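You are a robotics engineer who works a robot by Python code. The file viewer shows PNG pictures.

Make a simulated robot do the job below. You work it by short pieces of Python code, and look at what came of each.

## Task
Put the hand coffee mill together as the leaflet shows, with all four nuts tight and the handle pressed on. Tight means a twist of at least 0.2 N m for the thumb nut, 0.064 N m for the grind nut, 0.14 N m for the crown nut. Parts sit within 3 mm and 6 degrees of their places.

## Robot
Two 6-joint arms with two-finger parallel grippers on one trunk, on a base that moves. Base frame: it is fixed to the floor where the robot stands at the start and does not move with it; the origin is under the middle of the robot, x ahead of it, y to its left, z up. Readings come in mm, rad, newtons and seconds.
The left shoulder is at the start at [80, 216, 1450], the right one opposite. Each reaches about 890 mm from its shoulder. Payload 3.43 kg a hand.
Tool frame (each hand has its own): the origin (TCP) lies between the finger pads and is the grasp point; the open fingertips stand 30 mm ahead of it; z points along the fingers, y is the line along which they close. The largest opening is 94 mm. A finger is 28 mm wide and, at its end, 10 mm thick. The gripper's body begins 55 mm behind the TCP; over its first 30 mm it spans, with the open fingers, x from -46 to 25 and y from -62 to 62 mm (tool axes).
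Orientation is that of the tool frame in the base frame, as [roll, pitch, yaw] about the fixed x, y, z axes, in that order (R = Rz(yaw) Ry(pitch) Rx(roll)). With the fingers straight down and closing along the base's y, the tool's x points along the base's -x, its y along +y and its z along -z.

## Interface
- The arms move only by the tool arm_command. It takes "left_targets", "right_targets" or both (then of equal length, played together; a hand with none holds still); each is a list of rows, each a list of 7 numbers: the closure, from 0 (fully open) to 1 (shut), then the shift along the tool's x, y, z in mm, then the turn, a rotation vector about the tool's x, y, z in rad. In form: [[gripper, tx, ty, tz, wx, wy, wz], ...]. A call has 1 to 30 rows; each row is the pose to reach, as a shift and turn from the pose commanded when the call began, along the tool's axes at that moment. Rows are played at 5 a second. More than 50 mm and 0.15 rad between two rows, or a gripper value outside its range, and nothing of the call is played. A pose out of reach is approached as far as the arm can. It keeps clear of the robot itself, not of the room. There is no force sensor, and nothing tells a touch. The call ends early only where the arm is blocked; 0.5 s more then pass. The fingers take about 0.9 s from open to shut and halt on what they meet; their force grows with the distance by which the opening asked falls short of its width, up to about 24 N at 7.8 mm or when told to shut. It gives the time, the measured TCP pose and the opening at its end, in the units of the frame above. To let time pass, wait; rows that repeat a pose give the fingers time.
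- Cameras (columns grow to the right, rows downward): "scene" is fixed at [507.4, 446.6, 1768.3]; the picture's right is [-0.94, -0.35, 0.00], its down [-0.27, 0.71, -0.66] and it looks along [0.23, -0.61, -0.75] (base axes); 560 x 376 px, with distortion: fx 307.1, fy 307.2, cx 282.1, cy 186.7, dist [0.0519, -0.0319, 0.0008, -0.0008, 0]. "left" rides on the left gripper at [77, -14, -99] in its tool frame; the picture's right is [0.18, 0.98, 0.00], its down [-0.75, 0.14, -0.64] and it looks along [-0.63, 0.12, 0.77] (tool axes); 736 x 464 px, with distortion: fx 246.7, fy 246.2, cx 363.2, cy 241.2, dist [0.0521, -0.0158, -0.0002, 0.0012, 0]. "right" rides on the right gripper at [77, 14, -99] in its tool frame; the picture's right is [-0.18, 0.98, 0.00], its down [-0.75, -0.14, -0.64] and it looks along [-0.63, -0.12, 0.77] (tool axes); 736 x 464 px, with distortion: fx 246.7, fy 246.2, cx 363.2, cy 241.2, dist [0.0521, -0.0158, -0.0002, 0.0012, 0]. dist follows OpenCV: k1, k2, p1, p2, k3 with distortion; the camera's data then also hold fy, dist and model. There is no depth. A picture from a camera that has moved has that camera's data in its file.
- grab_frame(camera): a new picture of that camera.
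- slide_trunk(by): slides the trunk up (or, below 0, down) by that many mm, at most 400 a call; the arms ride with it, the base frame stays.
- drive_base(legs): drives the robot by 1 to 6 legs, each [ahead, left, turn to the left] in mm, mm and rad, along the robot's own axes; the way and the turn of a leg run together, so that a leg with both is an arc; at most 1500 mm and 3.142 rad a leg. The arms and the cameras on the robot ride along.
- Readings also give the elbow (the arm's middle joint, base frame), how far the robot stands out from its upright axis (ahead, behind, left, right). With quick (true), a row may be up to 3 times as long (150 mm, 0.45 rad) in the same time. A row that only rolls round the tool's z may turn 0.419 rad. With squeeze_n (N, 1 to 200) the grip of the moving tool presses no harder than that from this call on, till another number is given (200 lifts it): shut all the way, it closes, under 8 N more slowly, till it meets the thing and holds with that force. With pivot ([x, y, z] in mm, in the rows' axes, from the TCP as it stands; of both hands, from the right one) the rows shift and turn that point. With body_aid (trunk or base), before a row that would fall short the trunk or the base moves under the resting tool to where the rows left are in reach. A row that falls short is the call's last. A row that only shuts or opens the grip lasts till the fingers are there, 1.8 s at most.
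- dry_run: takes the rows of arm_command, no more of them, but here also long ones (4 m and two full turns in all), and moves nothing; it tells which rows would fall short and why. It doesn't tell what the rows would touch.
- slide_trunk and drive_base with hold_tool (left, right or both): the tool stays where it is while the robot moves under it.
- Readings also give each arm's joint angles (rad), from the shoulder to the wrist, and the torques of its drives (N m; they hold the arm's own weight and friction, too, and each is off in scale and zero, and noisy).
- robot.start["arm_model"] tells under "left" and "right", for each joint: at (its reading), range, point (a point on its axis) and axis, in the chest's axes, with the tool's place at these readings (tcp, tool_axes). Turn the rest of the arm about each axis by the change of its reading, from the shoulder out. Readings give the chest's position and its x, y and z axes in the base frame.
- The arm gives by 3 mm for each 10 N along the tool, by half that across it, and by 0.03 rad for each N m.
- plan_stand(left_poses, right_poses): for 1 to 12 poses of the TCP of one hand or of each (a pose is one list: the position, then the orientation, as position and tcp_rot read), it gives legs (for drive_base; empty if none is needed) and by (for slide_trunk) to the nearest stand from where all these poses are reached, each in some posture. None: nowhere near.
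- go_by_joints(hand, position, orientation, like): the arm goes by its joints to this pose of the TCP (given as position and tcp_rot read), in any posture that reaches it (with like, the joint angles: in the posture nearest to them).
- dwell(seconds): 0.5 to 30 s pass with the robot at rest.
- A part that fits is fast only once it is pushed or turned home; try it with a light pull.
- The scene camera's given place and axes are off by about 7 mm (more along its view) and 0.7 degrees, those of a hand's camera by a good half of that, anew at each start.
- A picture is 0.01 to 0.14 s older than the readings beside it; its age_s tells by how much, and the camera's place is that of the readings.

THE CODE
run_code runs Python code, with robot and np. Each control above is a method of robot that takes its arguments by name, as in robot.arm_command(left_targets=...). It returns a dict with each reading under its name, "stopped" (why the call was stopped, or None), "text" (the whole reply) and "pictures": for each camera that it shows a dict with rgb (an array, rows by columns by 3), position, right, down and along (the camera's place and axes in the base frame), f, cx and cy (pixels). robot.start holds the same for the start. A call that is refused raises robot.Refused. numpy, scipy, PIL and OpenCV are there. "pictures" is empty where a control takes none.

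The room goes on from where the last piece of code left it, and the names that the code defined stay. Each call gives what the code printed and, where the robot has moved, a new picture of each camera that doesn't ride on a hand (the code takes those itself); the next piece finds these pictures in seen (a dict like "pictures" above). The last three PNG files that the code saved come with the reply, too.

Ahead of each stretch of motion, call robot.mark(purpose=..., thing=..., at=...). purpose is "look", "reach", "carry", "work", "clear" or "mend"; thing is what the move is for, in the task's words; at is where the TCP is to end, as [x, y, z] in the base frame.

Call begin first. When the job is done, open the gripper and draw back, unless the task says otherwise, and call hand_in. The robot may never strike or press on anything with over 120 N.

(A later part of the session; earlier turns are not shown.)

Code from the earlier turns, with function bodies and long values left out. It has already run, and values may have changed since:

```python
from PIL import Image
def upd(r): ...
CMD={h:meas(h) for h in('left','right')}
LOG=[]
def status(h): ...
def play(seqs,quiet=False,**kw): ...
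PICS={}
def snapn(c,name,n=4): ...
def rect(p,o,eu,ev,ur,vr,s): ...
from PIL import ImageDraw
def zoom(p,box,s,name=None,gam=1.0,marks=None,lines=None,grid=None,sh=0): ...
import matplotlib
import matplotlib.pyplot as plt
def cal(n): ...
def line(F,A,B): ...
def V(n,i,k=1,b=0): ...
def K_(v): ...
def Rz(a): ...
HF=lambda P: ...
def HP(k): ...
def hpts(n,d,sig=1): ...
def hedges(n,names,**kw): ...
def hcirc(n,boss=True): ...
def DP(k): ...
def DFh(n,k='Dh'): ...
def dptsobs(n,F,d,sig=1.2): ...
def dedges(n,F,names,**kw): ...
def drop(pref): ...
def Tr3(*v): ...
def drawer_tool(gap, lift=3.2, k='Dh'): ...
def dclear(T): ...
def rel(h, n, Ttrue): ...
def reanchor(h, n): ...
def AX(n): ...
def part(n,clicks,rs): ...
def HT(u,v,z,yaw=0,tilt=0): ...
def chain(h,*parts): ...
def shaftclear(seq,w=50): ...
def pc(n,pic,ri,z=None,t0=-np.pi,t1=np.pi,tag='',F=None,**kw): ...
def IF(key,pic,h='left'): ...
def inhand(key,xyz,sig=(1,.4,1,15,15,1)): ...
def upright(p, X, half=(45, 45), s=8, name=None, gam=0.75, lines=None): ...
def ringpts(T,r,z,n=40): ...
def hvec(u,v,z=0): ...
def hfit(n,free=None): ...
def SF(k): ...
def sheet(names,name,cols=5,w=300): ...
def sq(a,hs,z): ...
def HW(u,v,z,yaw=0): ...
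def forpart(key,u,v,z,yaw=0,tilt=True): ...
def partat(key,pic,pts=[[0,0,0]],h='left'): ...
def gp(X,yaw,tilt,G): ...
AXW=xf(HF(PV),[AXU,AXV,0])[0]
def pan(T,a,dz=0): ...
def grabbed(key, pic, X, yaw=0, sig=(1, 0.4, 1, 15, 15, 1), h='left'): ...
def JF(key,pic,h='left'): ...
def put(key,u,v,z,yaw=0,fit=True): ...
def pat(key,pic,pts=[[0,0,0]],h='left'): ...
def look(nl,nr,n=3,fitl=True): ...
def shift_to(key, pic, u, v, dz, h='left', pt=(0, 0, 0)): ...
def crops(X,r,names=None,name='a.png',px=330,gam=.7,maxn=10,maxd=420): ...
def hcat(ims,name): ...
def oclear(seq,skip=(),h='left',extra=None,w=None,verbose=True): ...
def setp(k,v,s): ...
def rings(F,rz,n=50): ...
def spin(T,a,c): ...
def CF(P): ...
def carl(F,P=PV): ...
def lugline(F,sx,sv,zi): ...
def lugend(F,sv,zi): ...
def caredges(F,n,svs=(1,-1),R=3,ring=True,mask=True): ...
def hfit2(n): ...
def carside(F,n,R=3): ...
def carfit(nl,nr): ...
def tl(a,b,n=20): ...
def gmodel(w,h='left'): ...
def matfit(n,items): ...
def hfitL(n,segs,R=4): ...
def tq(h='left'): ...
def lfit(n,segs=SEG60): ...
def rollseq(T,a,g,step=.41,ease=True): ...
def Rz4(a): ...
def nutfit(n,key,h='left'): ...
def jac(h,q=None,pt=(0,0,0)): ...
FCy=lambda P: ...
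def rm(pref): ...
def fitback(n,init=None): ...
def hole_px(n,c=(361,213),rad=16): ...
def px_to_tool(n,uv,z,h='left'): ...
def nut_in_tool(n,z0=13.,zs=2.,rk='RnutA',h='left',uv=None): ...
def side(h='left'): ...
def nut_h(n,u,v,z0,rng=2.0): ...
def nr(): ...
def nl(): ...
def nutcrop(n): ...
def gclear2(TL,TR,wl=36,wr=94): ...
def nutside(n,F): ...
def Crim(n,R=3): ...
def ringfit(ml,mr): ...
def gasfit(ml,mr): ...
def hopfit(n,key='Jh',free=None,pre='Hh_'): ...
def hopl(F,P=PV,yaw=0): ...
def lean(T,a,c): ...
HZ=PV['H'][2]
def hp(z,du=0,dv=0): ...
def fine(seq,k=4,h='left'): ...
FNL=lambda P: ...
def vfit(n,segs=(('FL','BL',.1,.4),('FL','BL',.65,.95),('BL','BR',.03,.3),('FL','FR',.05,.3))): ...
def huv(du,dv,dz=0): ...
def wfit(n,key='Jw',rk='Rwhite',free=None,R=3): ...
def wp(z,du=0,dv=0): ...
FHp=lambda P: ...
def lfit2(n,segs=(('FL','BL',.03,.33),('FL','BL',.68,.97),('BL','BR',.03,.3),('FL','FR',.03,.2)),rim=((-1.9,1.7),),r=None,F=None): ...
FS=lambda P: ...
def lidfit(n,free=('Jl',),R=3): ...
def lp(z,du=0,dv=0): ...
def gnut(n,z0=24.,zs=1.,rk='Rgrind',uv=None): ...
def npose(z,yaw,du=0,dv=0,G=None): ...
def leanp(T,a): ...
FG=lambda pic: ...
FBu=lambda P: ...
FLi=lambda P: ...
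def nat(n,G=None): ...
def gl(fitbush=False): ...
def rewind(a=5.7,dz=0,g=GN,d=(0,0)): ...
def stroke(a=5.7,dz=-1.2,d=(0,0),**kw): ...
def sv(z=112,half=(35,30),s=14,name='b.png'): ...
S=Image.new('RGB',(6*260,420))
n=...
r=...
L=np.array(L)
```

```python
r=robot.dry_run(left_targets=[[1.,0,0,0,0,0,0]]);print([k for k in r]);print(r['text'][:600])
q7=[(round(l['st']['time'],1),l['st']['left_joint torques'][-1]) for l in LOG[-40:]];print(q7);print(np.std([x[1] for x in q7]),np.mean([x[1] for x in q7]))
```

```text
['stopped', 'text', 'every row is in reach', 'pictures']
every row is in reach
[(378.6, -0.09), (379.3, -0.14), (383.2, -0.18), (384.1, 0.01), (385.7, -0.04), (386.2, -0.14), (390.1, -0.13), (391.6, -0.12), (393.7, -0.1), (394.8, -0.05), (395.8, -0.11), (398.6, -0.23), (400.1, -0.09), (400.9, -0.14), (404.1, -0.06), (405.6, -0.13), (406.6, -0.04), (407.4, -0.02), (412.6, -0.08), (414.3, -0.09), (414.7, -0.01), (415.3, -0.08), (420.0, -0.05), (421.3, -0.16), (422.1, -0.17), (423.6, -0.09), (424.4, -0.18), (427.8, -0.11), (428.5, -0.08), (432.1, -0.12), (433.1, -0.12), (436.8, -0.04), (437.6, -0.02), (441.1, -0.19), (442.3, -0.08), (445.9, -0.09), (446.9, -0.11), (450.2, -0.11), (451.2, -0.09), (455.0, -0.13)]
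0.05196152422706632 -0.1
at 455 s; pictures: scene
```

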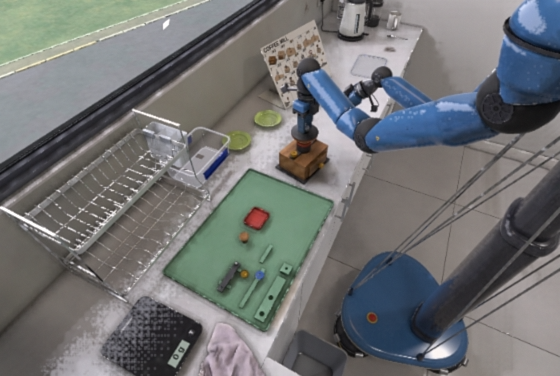

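```python
rewind()
n0=nl();snapn('left',n0,4)
stroke(dz=-.9)
n,m=sv(z=103,half=(25,15),s=22)
def sq(ns,name='a.png'):
    S=Image.new('RGB',(len(ns)*260,440))
    for i,n in enumerate(ns): S.paste(zoom(PICS[n],(347,198,373,242),10,gam=.8,sh=.6),(i*260,0))
    S.save(name)
sq(['l120',n0,'l123',n])
```

```text
t 459.2 left p=[ 756.9 -452.5 1061.9] dp=[-0.45  0.06 -2.86] dr=[-3.73  1.73 -3.41] w=43.3 q=[-0.34  0.68  0.    1.13  0.   -1.81  2.88] chest z 1485.9
t 463.8 left p=[ 757.  -453.2 1062.3] dp=[-0.35 -0.64 -1.56] dr=[ 0.91  0.73 -5.59] w=31.0 q=[-0.35  0.68  0.    1.14  0.   -1.82 -2.82] chest z 1485.9
q7 torque -0.1 [ 1.92 19.32  0.3   8.7   0.32  0.44 -0.1 ]
l125 r104
at 464 s; pictures: scene, b.png, a.png
```

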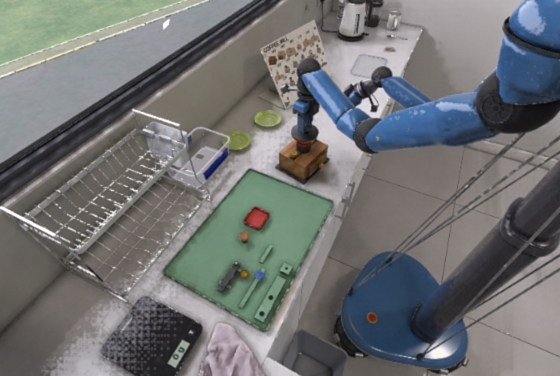

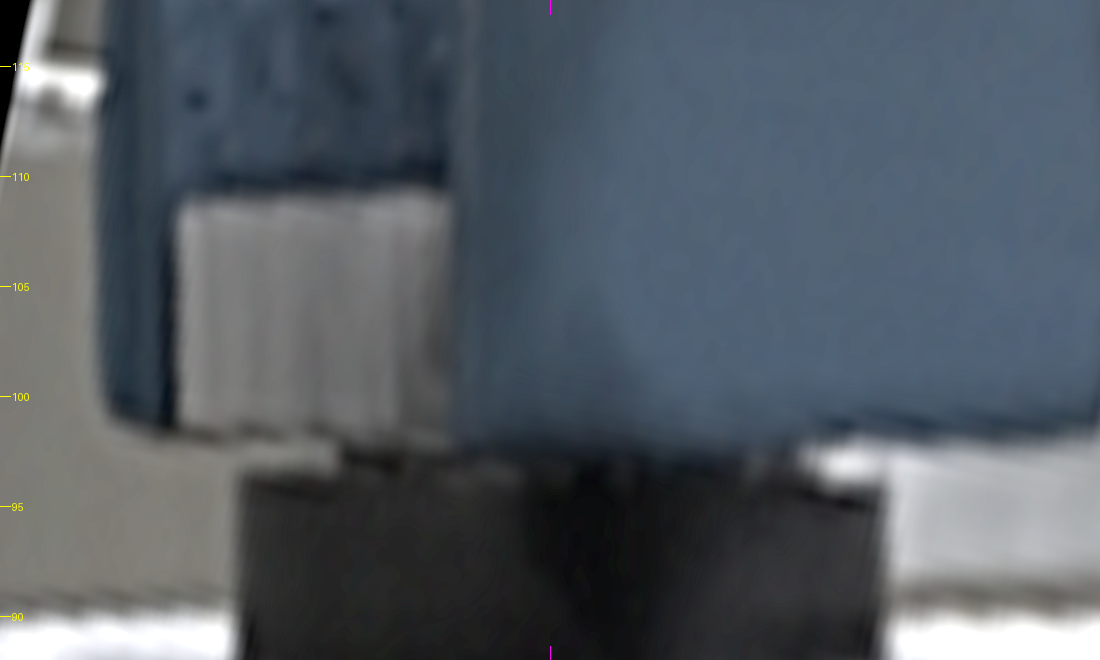

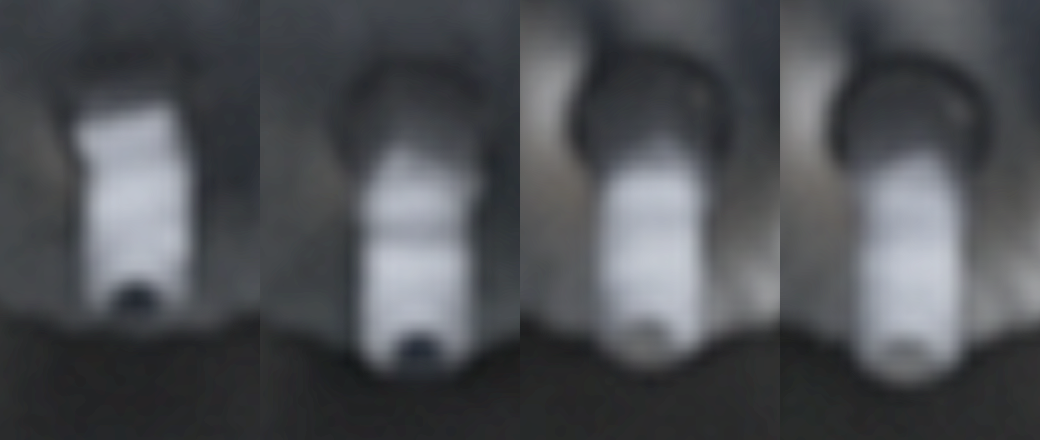

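```python
rewind()
stroke(a=1.3,dz=-.8)
n1,m1=sv(z=112,half=(22,20),s=14,name='b.png');I1=Image.open('b.png').copy()
play({'left':rollseq(CMD['left'],3.45,1.)});print(tq())
n2,m2=sv(z=112,half=(22,20),s=14,name='b.png');I2=Image.open('b.png').copy()
S=Image.new('RGB',(I1.width*2,I1.height));S.paste(I1,(0,0));S.paste(I2,(I1.width,0));S.save('b.png')
sq([n1,n2])
```

```text
t 468.0 left p=[ 757.3 -452.2 1062.5] dp=[-0.05  0.36 -1.36] dr=[-2.55  0.11 -1.41] w=43.2 q=[-0.35  0.68  0.    1.14  0.   -1.81  2.88] chest z 1485.9
t 470.5 left p=[ 756.9 -452.2 1062.4] dp=[-0.45  0.36 -0.66] dr=[ 1.3   4.84 -3.41] w=30.6 q=[-0.35  0.68  0.    1.13  0.   -1.81  1.58] chest z 1485.9
q7 torque -0.15 [ 1.66 19.19 -0.06  8.21  0.04  0.59 -0.15]
l126 r105
t 473.1 left p=[ 756.  -452.6 1063.2] dp=[-1.35 -0.04  0.14] dr=[ 1.6  -1.33 -4.59] w=30.5 q=[-0.35  0.68  0.    1.14 -0.   -1.81 -1.87] chest z 1485.9
[ 1.39 18.07 -0.29  8.43  0.58  0.38 -0.09]
l127 r106
at 473 s; pictures: scene, b.png, a.png
```

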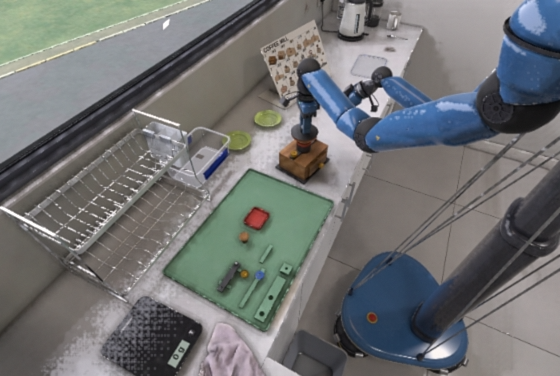

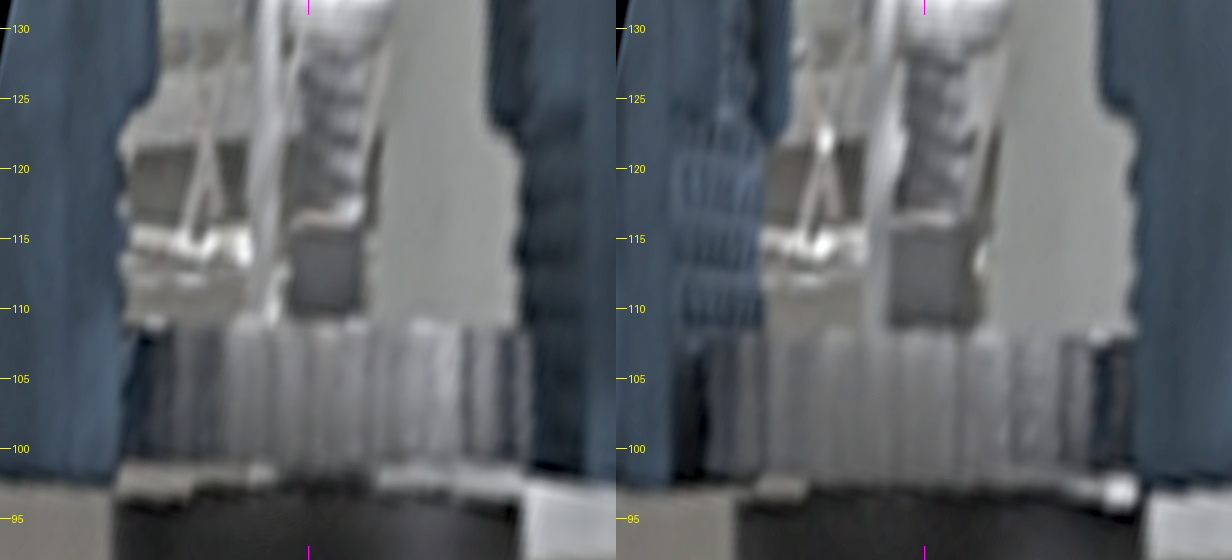

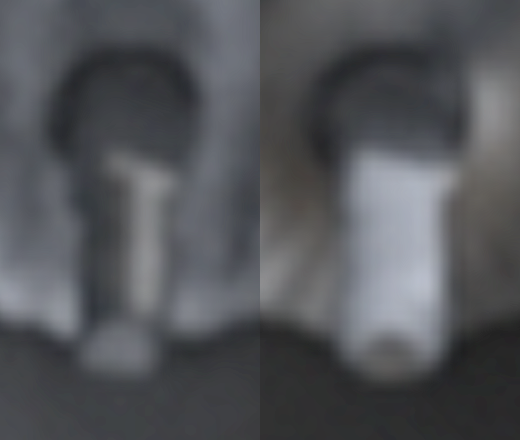

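```python
play({'left':rollseq(CMD['left'],.95,1.)});print(tq())
n0=nl();snapn('left',n0,4)
rewind()
stroke(a=1.3,dz=-.4)
n3,m3=sv(z=112,half=(22,20),s=14,name='b.png');I3=Image.open('b.png').copy()
S=Image.new('RGB',(I1.width*2,I1.height));S.paste(I2,(0,0));S.paste(I3,(I1.width,0));S.save('b.png')
sq([n1,n2,n0,n3])
```

```text
t 474.2 left p=[ 756.  -452.1 1063.2] dp=[-1.35  0.46  0.14] dr=[-0.2   1.14 -3.59] w=30.4 q=[-0.35  0.68  0.    1.13  0.   -1.81 -2.82] chest z 1485.9
[ 1.84 17.86 -0.06  7.88  0.12  0.04 -0.16]
t 478.4 left p=[ 755.8 -452.4 1062.7] dp=[-1.55  0.16 -0.36] dr=[-3.73  1.73 -2.41] w=43.4 q=[-0.35  0.68  0.    1.13  0.   -1.81  2.88] chest z 1485.9
t 481.2 left p=[ 755.4 -452.6 1062.6] dp=[-1.95 -0.04 -0.06] dr=[ 1.6   8.43 -3.42] w=28.9 q=[-0.35  0.68  0.    1.12  0.   -1.81  1.58] chest z 1484.9
q7 torque -0.16 [ 2.42 19.76 -0.37  8.68 -0.16  0.96 -0.16]
l129 r107
at 481 s; pictures: scene, b.png, a.png
```

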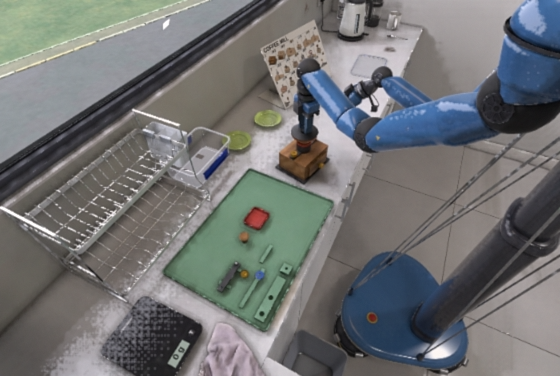

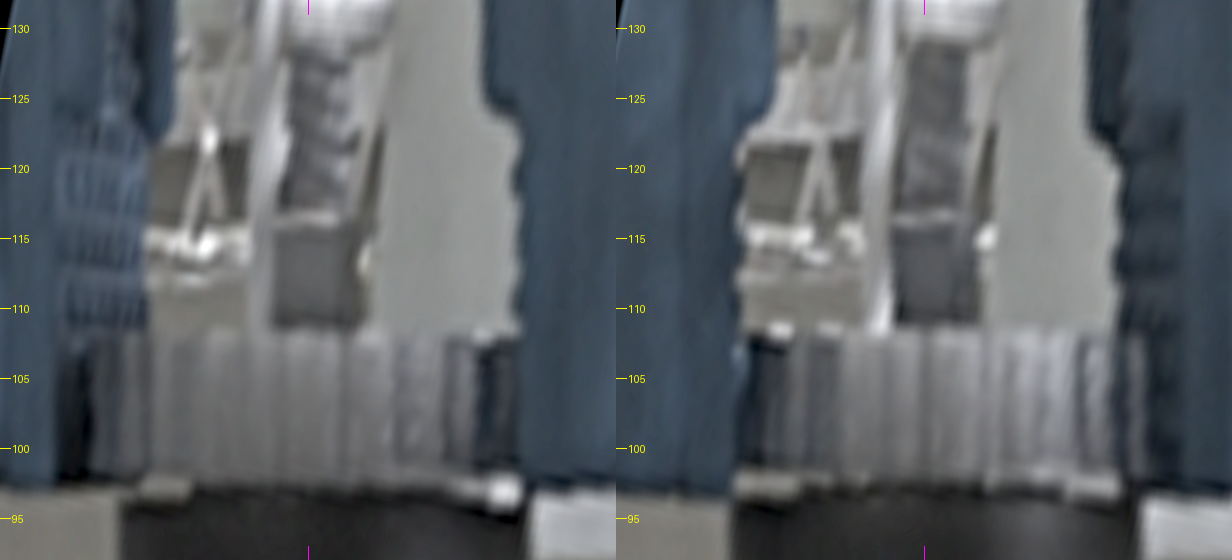

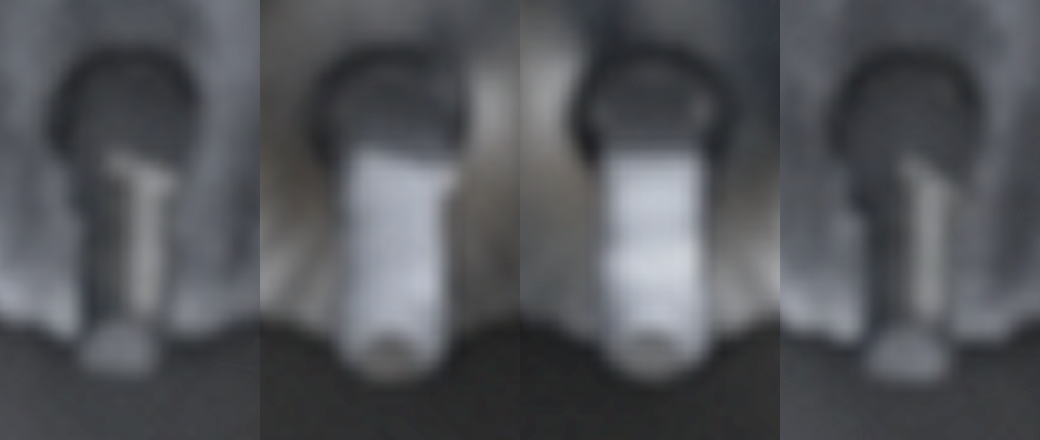

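```python
play({'left':rollseq(CMD['left'],np.pi,1.)});print(tq())
n4,m4=sv(z=112,half=(22,20),s=14,name='b.png');I4=Image.open('b.png').copy()
S=Image.new('RGB',(I1.width*2,I1.height));S.paste(I3,(0,0));S.paste(I4,(I1.width,0));S.save('b.png')
sq([n1,n2,n0,n3,n4])
```

```text
t 483.4 left p=[ 756.3 -452.3 1062.3] dp=[-1.05  0.26 -0.36] dr=[-1.05  6.71 -3.01] w=28.9 q=[-0.34  0.68  0.    1.13  0.01 -1.81 -1.56] chest z 1484.8
[ 1.17 20.03 -0.11  9.29  0.16  0.97 -0.1 ]
l130 r108
at 483 s; pictures: scene, b.png, a.png
```

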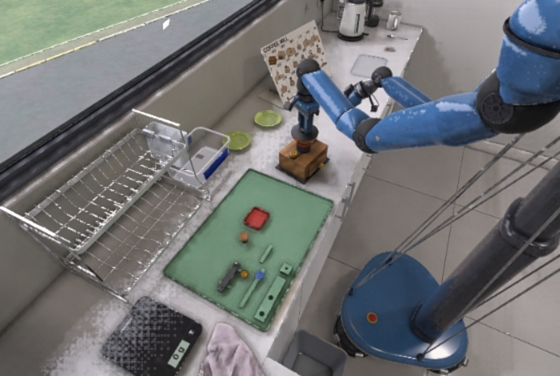

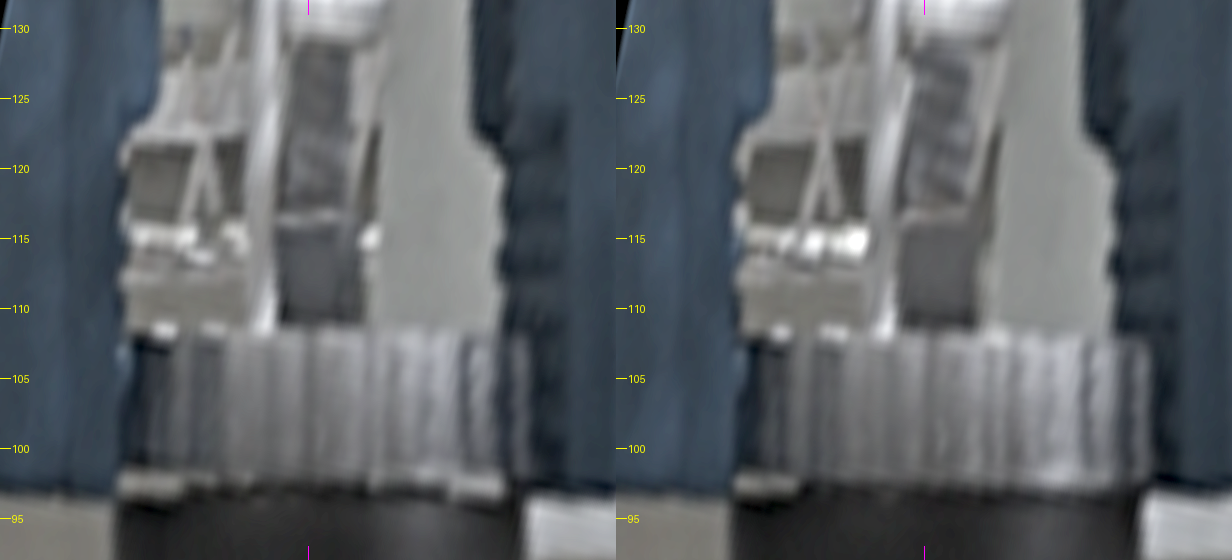

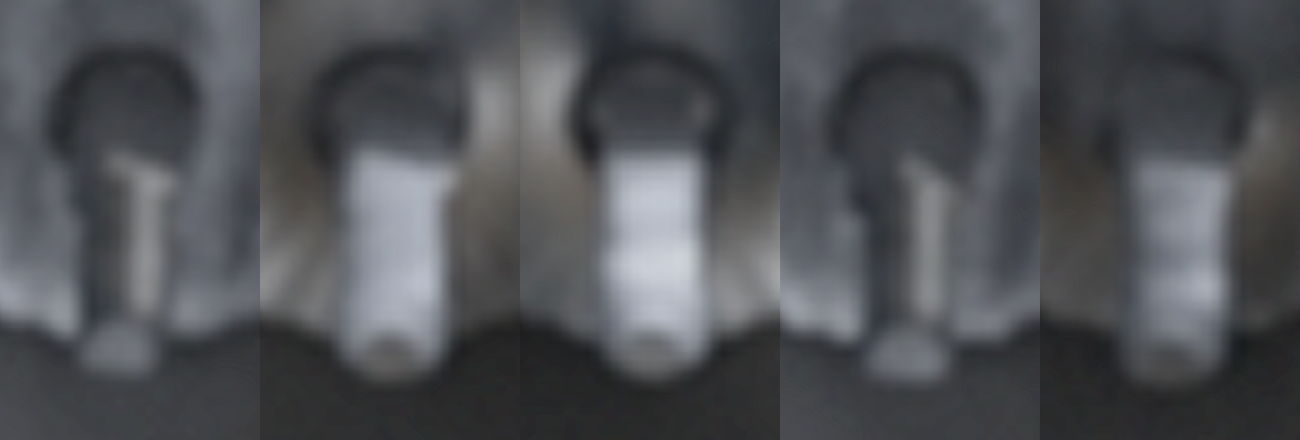

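```python
def prof(m,x0,x1,z0=85,z1=118):
    p=cal(m);X=np.array([AXW[0],AXW[1],HZ]);o=np.array(p['position']);d=X-o;d[2]=0;d/=np.linalg.norm(d);r=np.cross(d,[0,0,1.])
    im=rect(p,X,r,np.array([0,0,-1.]),(x0,x1),(-z1,-z0),20).astype(float).mean(1);return z1-np.arange(len(im))/20,im
import matplotlib;matplotlib.use('Agg');import matplotlib.pyplot as plt
fig,ax=plt.subplots(3,1,figsize=(14,12))
for m in ('r103','r104','r105','r106','r107','r108'):
    for a,(x0,x1) in zip(ax,((-13,-10),(-1,2),(8,11))):
        z,im=prof(m,x0,x1);a.plot(z,im.mean(1),label=m)
for a in ax: a.legend();a.grid();a.set_xticks(range(85,119))
plt.tight_layout();plt.savefig('a.png',dpi=85)
```

```text
Traceback (most recent call last):
  File "code237", line 4, in <module>
    import matplotlib;matplotlib.use('Agg');import matplotlib.pyplot as plt
    ^^^^^^^^^^^^^^^^^
ModuleNotFoundError: No module named 'matplotlib'
at 483 s; pictures: none, as the robot has not moved
```

```python
def plot(sets,name='a.png',W_=1400,H_=300):
    cols=[(255,80,80),(255,180,0),(80,255,80),(0,220,255),(160,120,255),(255,255,255),(255,120,220),(150,150,150)]
    S=Image.new('RGB',(W_,H_*len(sets)));d=ImageDraw.Draw(S)
    for i,L in enumerate(sets):
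        xs=np.concatenate([l[1] for l in L]);ys=np.concatenate([l[2] for l in L]);fx=lambda x:(x-xs.min())/(np.ptp(xs))*(W_-40)+20;fy=lambda y:H_*(i+1)-20-(y-ys.min())/np.ptp(ys)*(H_-40)
        for x in range(int(np.ceil(xs.min())),int(xs.max())+1): d.line([(fx(x),H_*i+10),(fx(x),H_*(i+1)-15)],fill=(50,50,50));d.text((fx(x)-6,H_*(i+1)-14),str(x),fill=(255,255,0))
        for k,(lab,x,y) in enumerate(L): d.line(list(zip(fx(x),fy(y))),fill=cols[k%8]);d.text((25,H_*i+10+12*k),lab,fill=cols[k%8])
    S.save(name)
plot([[(m,prof(m,x0,x1)[0],prof(m,x0,x1)[1].mean(1)) for m in ('r103','r104','r105','r106','r107','r108')] for x0,x1 in ((-12,-9),(0,3),(7,10))])
```

```text
at 483 s; pictures: a.png
```

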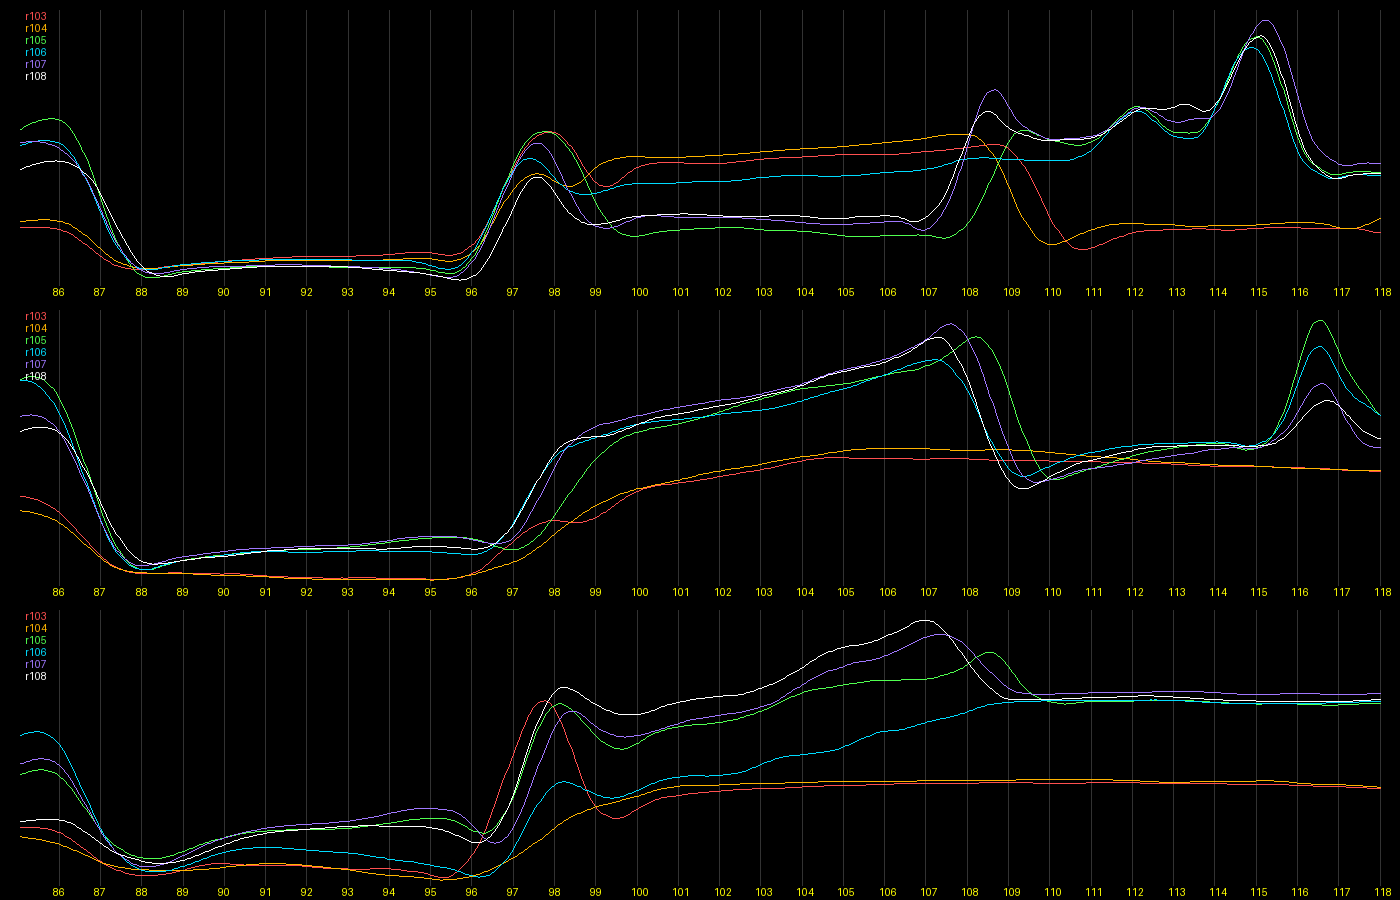

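```python
play({'left':rollseq(CMD['left'],5.7-1.3-np.pi,1.)});print(tq())
n5=nl();snapn('left',n5,4)
rewind(d=(.9,0))
stroke(a=1.3,dz=-.5)
n6,m6=sv(z=112,half=(22,20),s=14,name='b.png');I5=Image.open('b.png').copy()
S=Image.new('RGB',(I1.width*2,I1.height));S.paste(I4,(0,0));S.paste(I5,(I1.width,0));S.save('b.png')
sq([n3,n4,n5,n6],'c.png')
plot([[(m,prof(m,x0,x1)[0],prof(m,x0,x1)[1].mean(1)) for m in ('r105','r106','r107','r108',m6)] for x0,x1 in ((-12,-9),(0,3),(7,10))])
```

```text
t 484.7 left p=[ 756.5 -452.4 1062.2] dp=[-0.85  0.16 -0.46] dr=[-2.53  6.3  -6.58] w=28.9 q=[-0.34  0.68  0.    1.13  0.01 -1.81 -2.83] chest z 1484.9
[ 1.85 18.37 -0.52  8.93  0.25  0.64 -0.15]
t 489.2 left p=[ 757.9 -452.8 1062.1] dp=[-0.3   0.05 -0.56] dr=[-0.13  1.88 -2.41] w=42.9 q=[-0.35  0.69  0.    1.12  0.   -1.81  2.88] chest z 1484.9
t 491.8 left p=[ 755.9 -452.5 1061.7] dp=[-2.3   0.35 -0.46] dr=[-1.67 12.33 -6.45] w=30.6 q=[-0.34  0.69  0.    1.12  0.01 -1.81  1.58] chest z 1486.1
q7 torque -0.15 [ 2.57 19.76 -0.21  8.78 -0.44  1.29 -0.15]
l132 r109
at 492 s; pictures: scene, b.png, c.png, a.png
```

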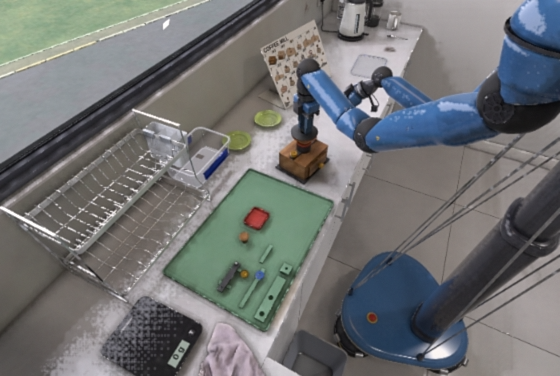

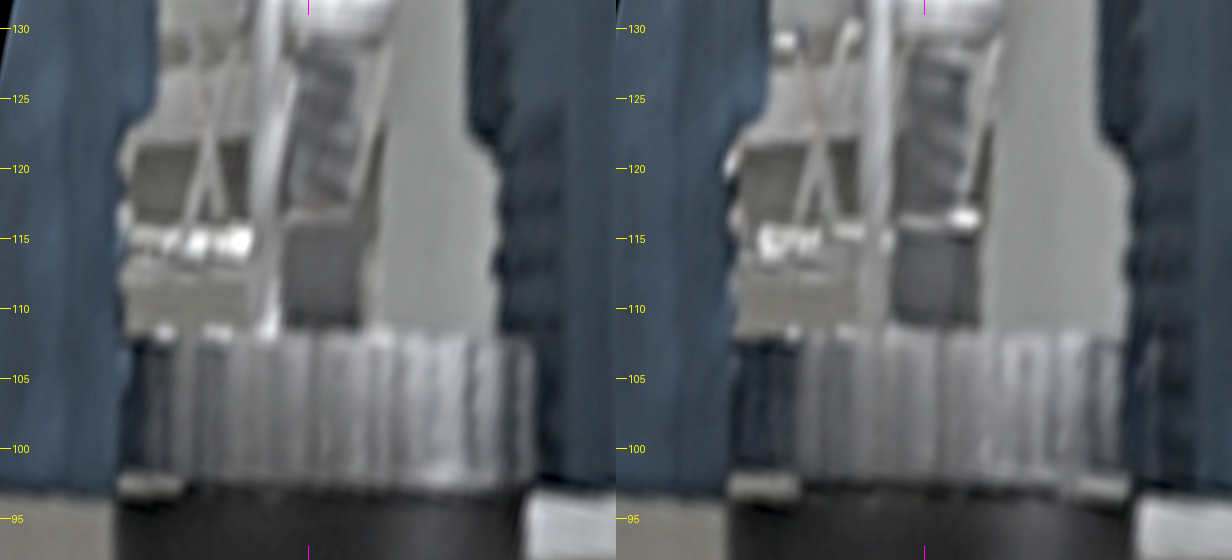

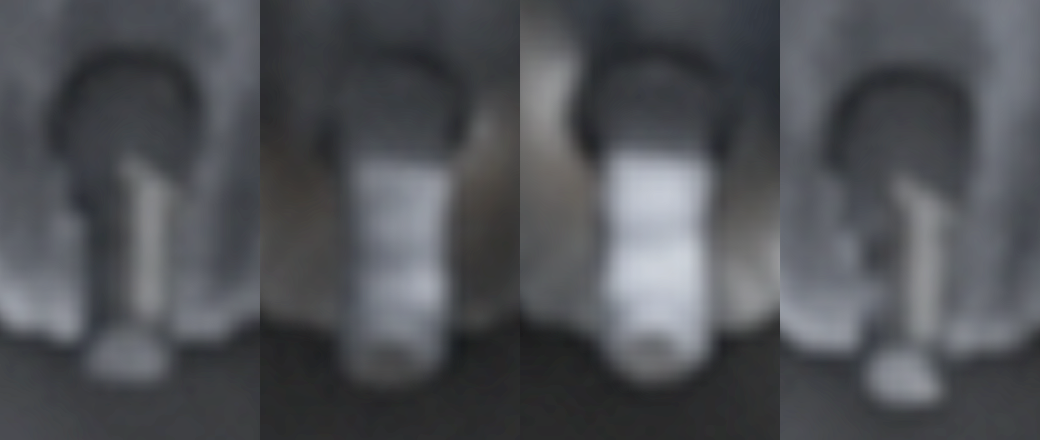

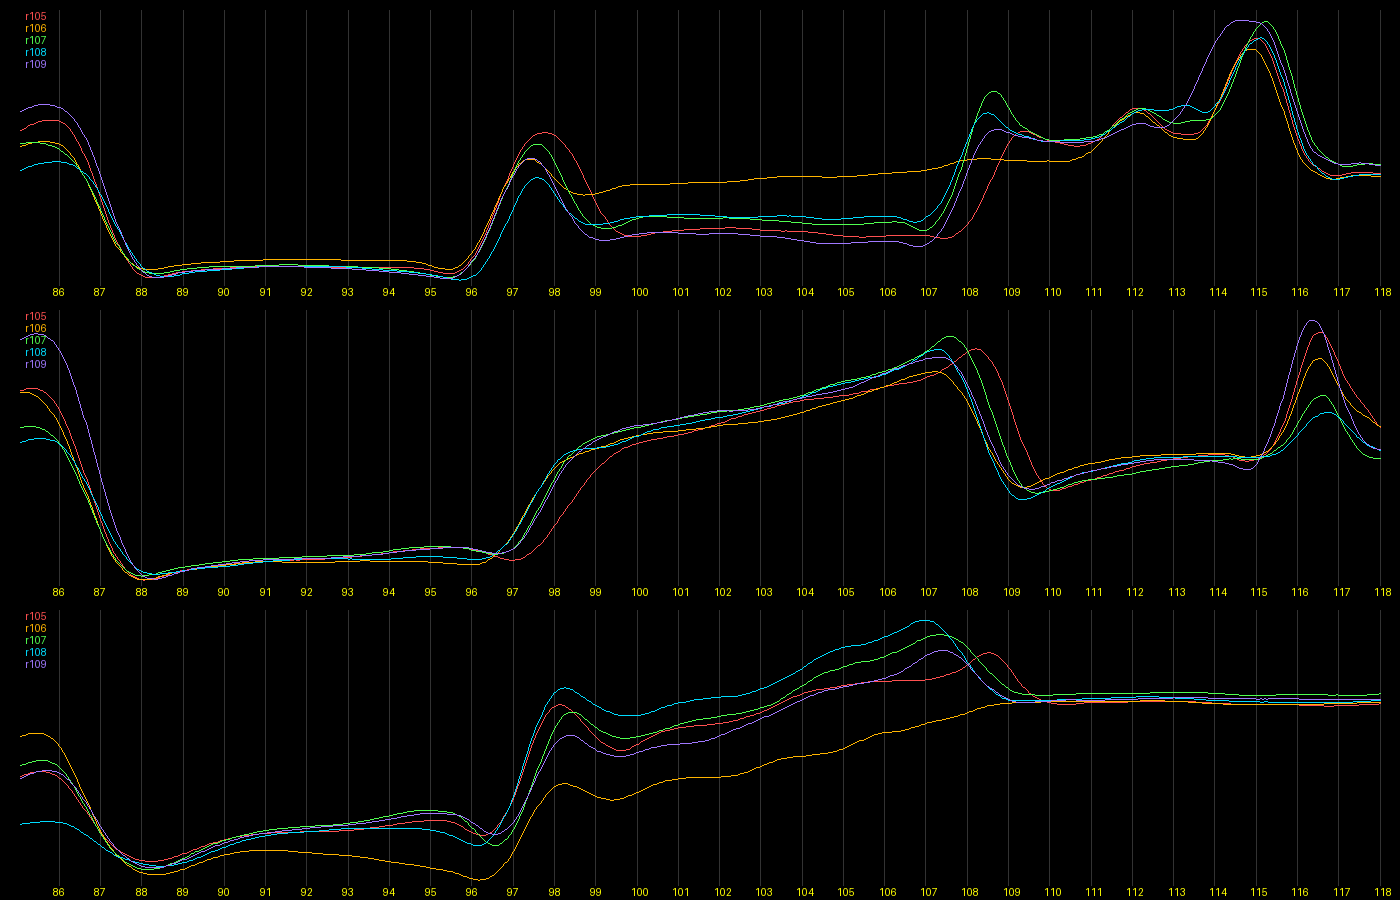

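```python
ns=['l126','l127','l128','l129','l130','l131','l132']
S=Image.new('RGB',(4*400,2*440))
for i,n in enumerate(ns):
    a=np.array(zoom(PICS[n],(350,202,370,224),20,gam=1,sh=.8)).astype(float).mean(2);lo,hi=np.percentile(a,[1,80]);a=np.clip((a-lo)/(hi-lo),0,1.0)**.8*255
    S.paste(Image.fromarray(a.astype(np.uint8)).convert('RGB'),((i%4)*400,(i//4)*440));ImageDraw.Draw(S).text(((i%4)*400+4,(i//4)*440+4),n,fill=(255,255,0))
S.save('a.png')
S=Image.new('RGB',(5*320,560))
for i,m in enumerate(['r105','r106','r107','r108','r109']):
    I=upright(cal(m),[AXW[0],AXW[1],HZ+118],(8,14),20,gam=1);a=np.array(I).astype(float);a=np.clip((a-40)/130,0,1)*255;S.paste(Image.fromarray(a.astype(np.uint8)),(i*320,0))
S.save('b.png')
```

```text
at 492 s; pictures: a.png, b.png
```

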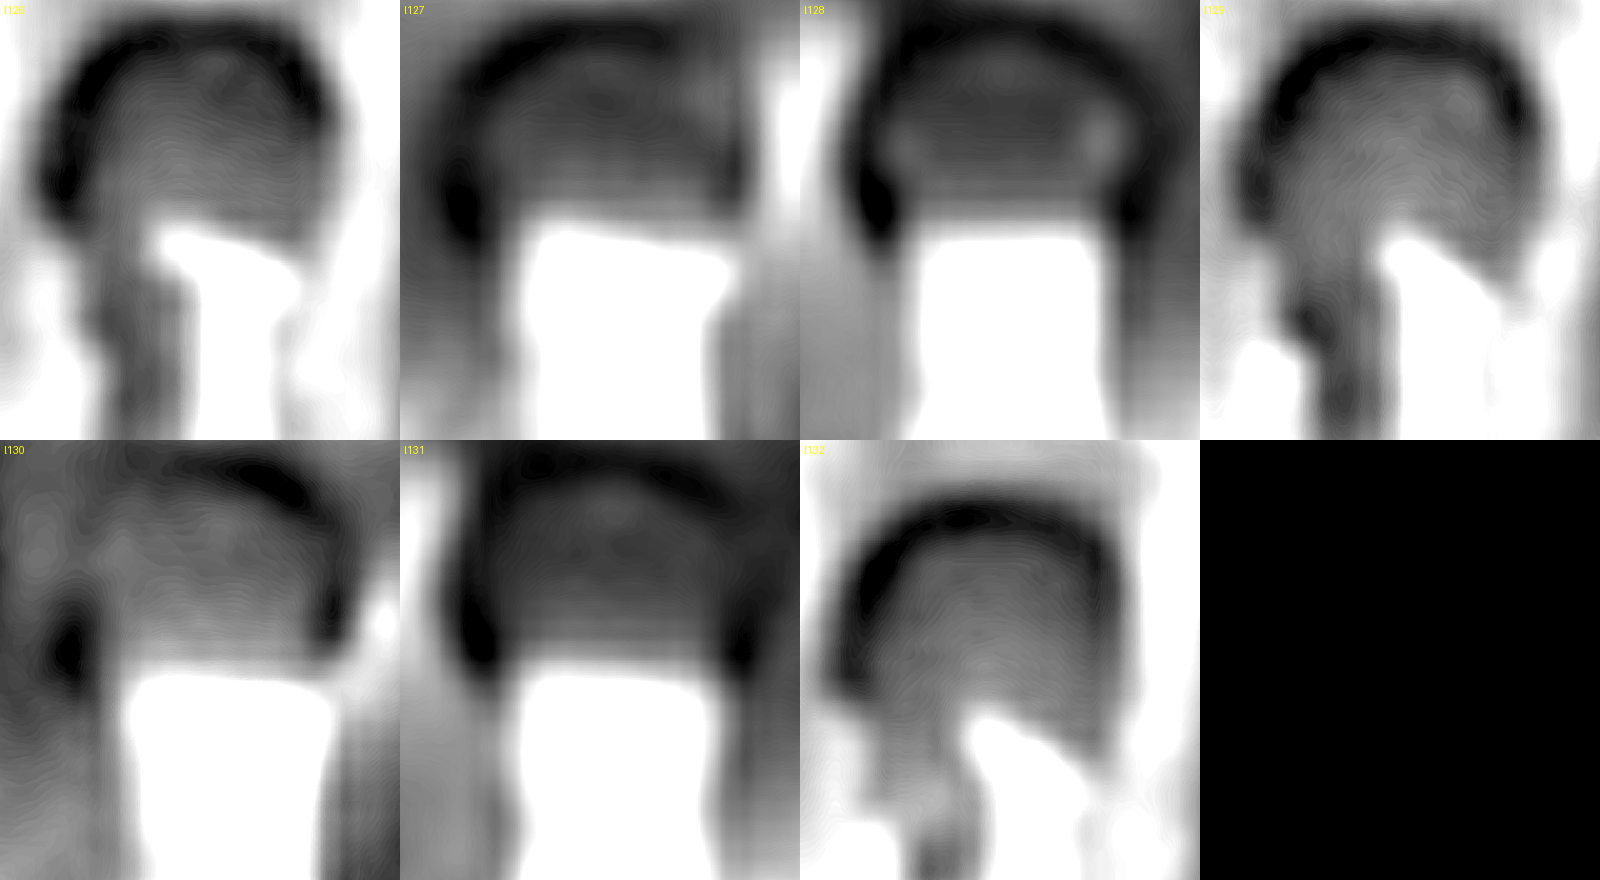

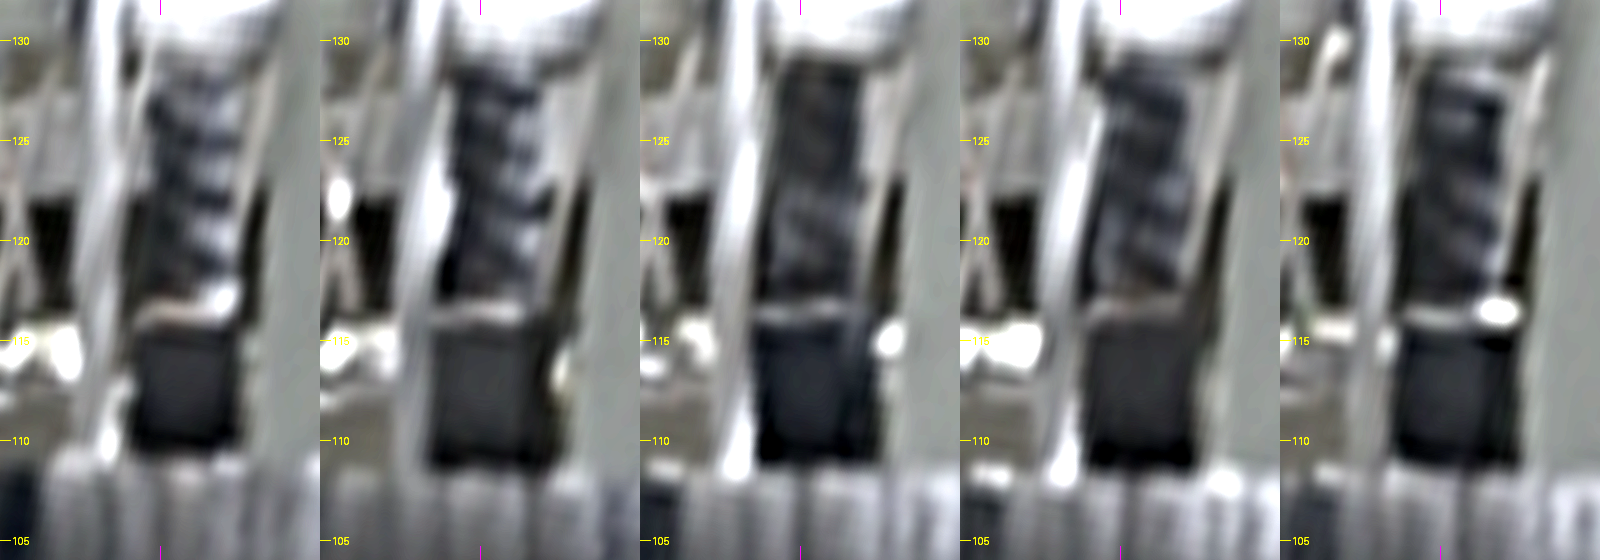

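```python
def tqs(k=8,h='left'):
    L=[]
    for i in range(k):
        upd(robot.dwell(seconds=.5));L.append(tq(h))
        if i==2 and np.ptp(np.array(L)[:,-1])==0: break
    L=np.array(L);print('q7',L[:,-1],'mean',L[:,-1].mean().round(3),'+-',(L[:,-1].std()/np.sqrt(len(L))).round(3));return L
L=tqs(10)
print(CMD['right'].round(2),status('right'))
```

```text
q7 [-0.1  -0.13 -0.1  -0.03 -0.14 -0.11 -0.1  -0.11 -0.06 -0.1 ] mean -0.098 +- 0.01
[[  -0.75   -0.03    0.66  672.39]
 [  -0.02    1.      0.02 -666.06]
 [  -0.66    0.     -0.75 1016.34]
 [   0.      0.      0.      1.  ]] right p=[ 669.4 -667.1 1016. ] dp=[-2.99 -1.04 -0.34] dr=[-0.45 -0.01  0.21] w=93.8 q=[ 0.1   0.14  0.    1.66  0.33 -1.17 -0.5 ]
at 497 s; pictures: scene
```

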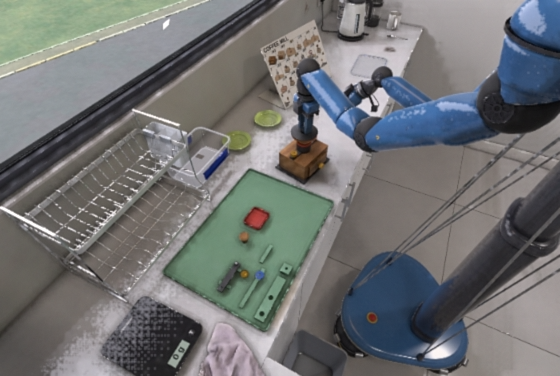

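```python
play({'left':[(CMD['left'].copy(),1.)]+rollseq(CMD['left'],np.pi,1.)},squeeze_n=8)
print(tq())
n7,m7=sv(z=112,half=(22,20),s=14,name='c.png')
def sq2(ns,ms):
    S=Image.new('RGB',(len(ns)*400,440))
    for i,n in enumerate(ns):
        a=np.array(zoom(PICS[n],(350,204,370,226),20,gam=1,sh=.8)).astype(float).mean(2);lo,hi=np.percentile(a,[1,90]);a=np.clip((a-lo)/(hi-lo),0,1.0)**.8*255
        S.paste(Image.fromarray(a.astype(np.uint8)).convert('RGB'),(i*400,0));ImageDraw.Draw(S).text((i*400+4,4),n,fill=(255,255,0))
    S.save('a.png')
    S=Image.new('RGB',(len(ms)*320,560))
    for i,m in enumerate(ms):
        I=upright(cal(m),[AXW[0],AXW[1],HZ+118],(8,14),20,gam=1);a=np.array(I).astype(float);a=np.clip((a-40)/130,0,1)*255;S.paste(Image.fromarray(a.astype(np.uint8)),(i*320,0))
    S.save('b.png')
sq2(['l129','l130','l132',n7],['r107','r108','r109',m7])
```

```text
t 499.2 left p=[ 756.5 -451.5 1060.8] dp=[-1.7   1.35 -1.36] dr=[-1.52  4.52 -2.01] w=29.3 q=[-0.34  0.68  0.    1.12  0.01 -1.81 -1.56] chest z 1486.1
[ 2.35 19.91  0.22  8.88 -0.29  1.04 -0.19]
l133 r110
at 499 s; pictures: scene, c.png, a.png, b.png
```

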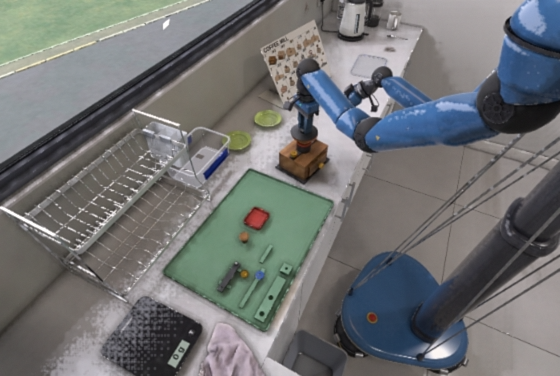

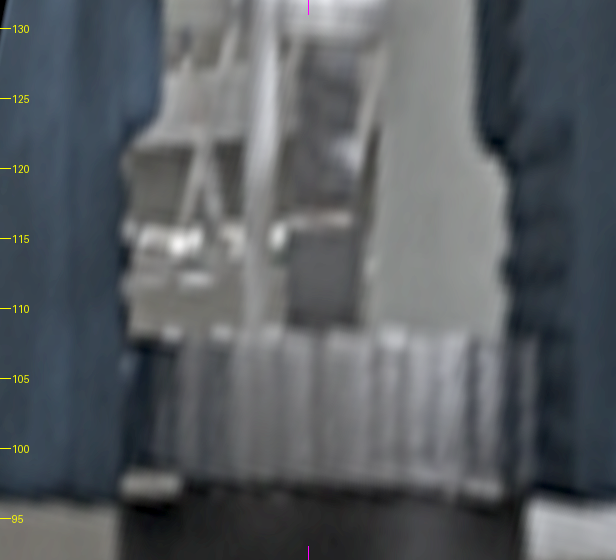

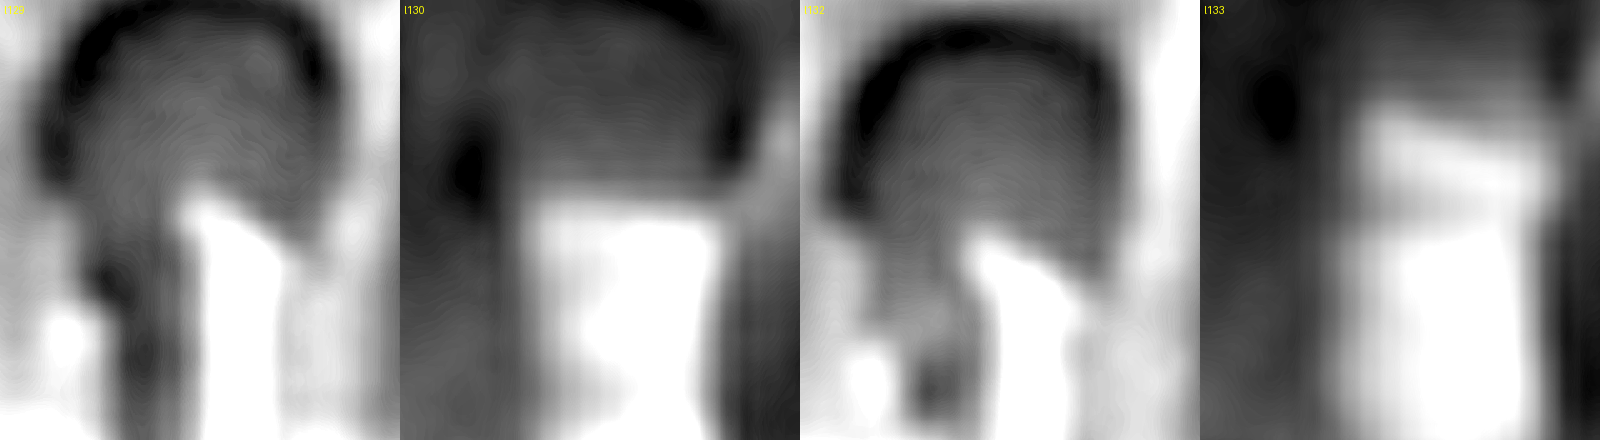

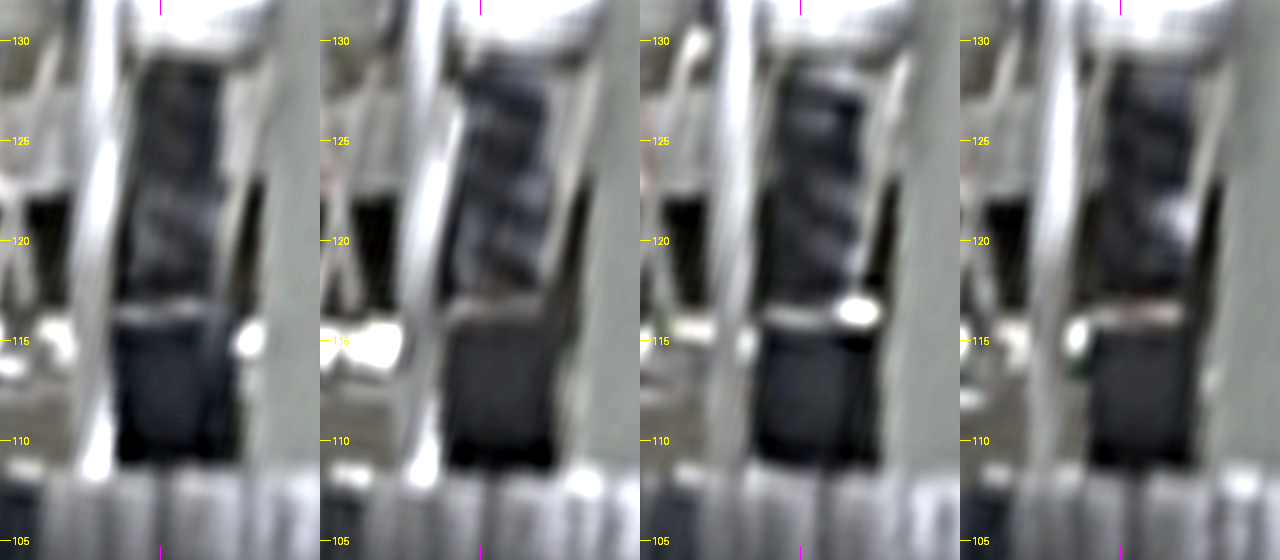

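```python
play({'left':rollseq(CMD['left'],1.18,1.,ease=False)})
print(tq())
n8=nl();snapn('left',n8,6)
sq2(['l130','l131',n7,n8],[m7])
```

```text
t 500.5 left p=[ 756.5 -452.4 1062.6] dp=[-1.7   0.45  0.44] dr=[-3.17  1.97 -8.  ] w=29.3 q=[-0.34  0.68  0.    1.13  0.   -1.81 -2.75] chest z 1486.1
[ 1.82 18.91 -0.54  9.21 -0.06  1.35 -0.15]
at 500 s; pictures: scene, a.png, b.png
```

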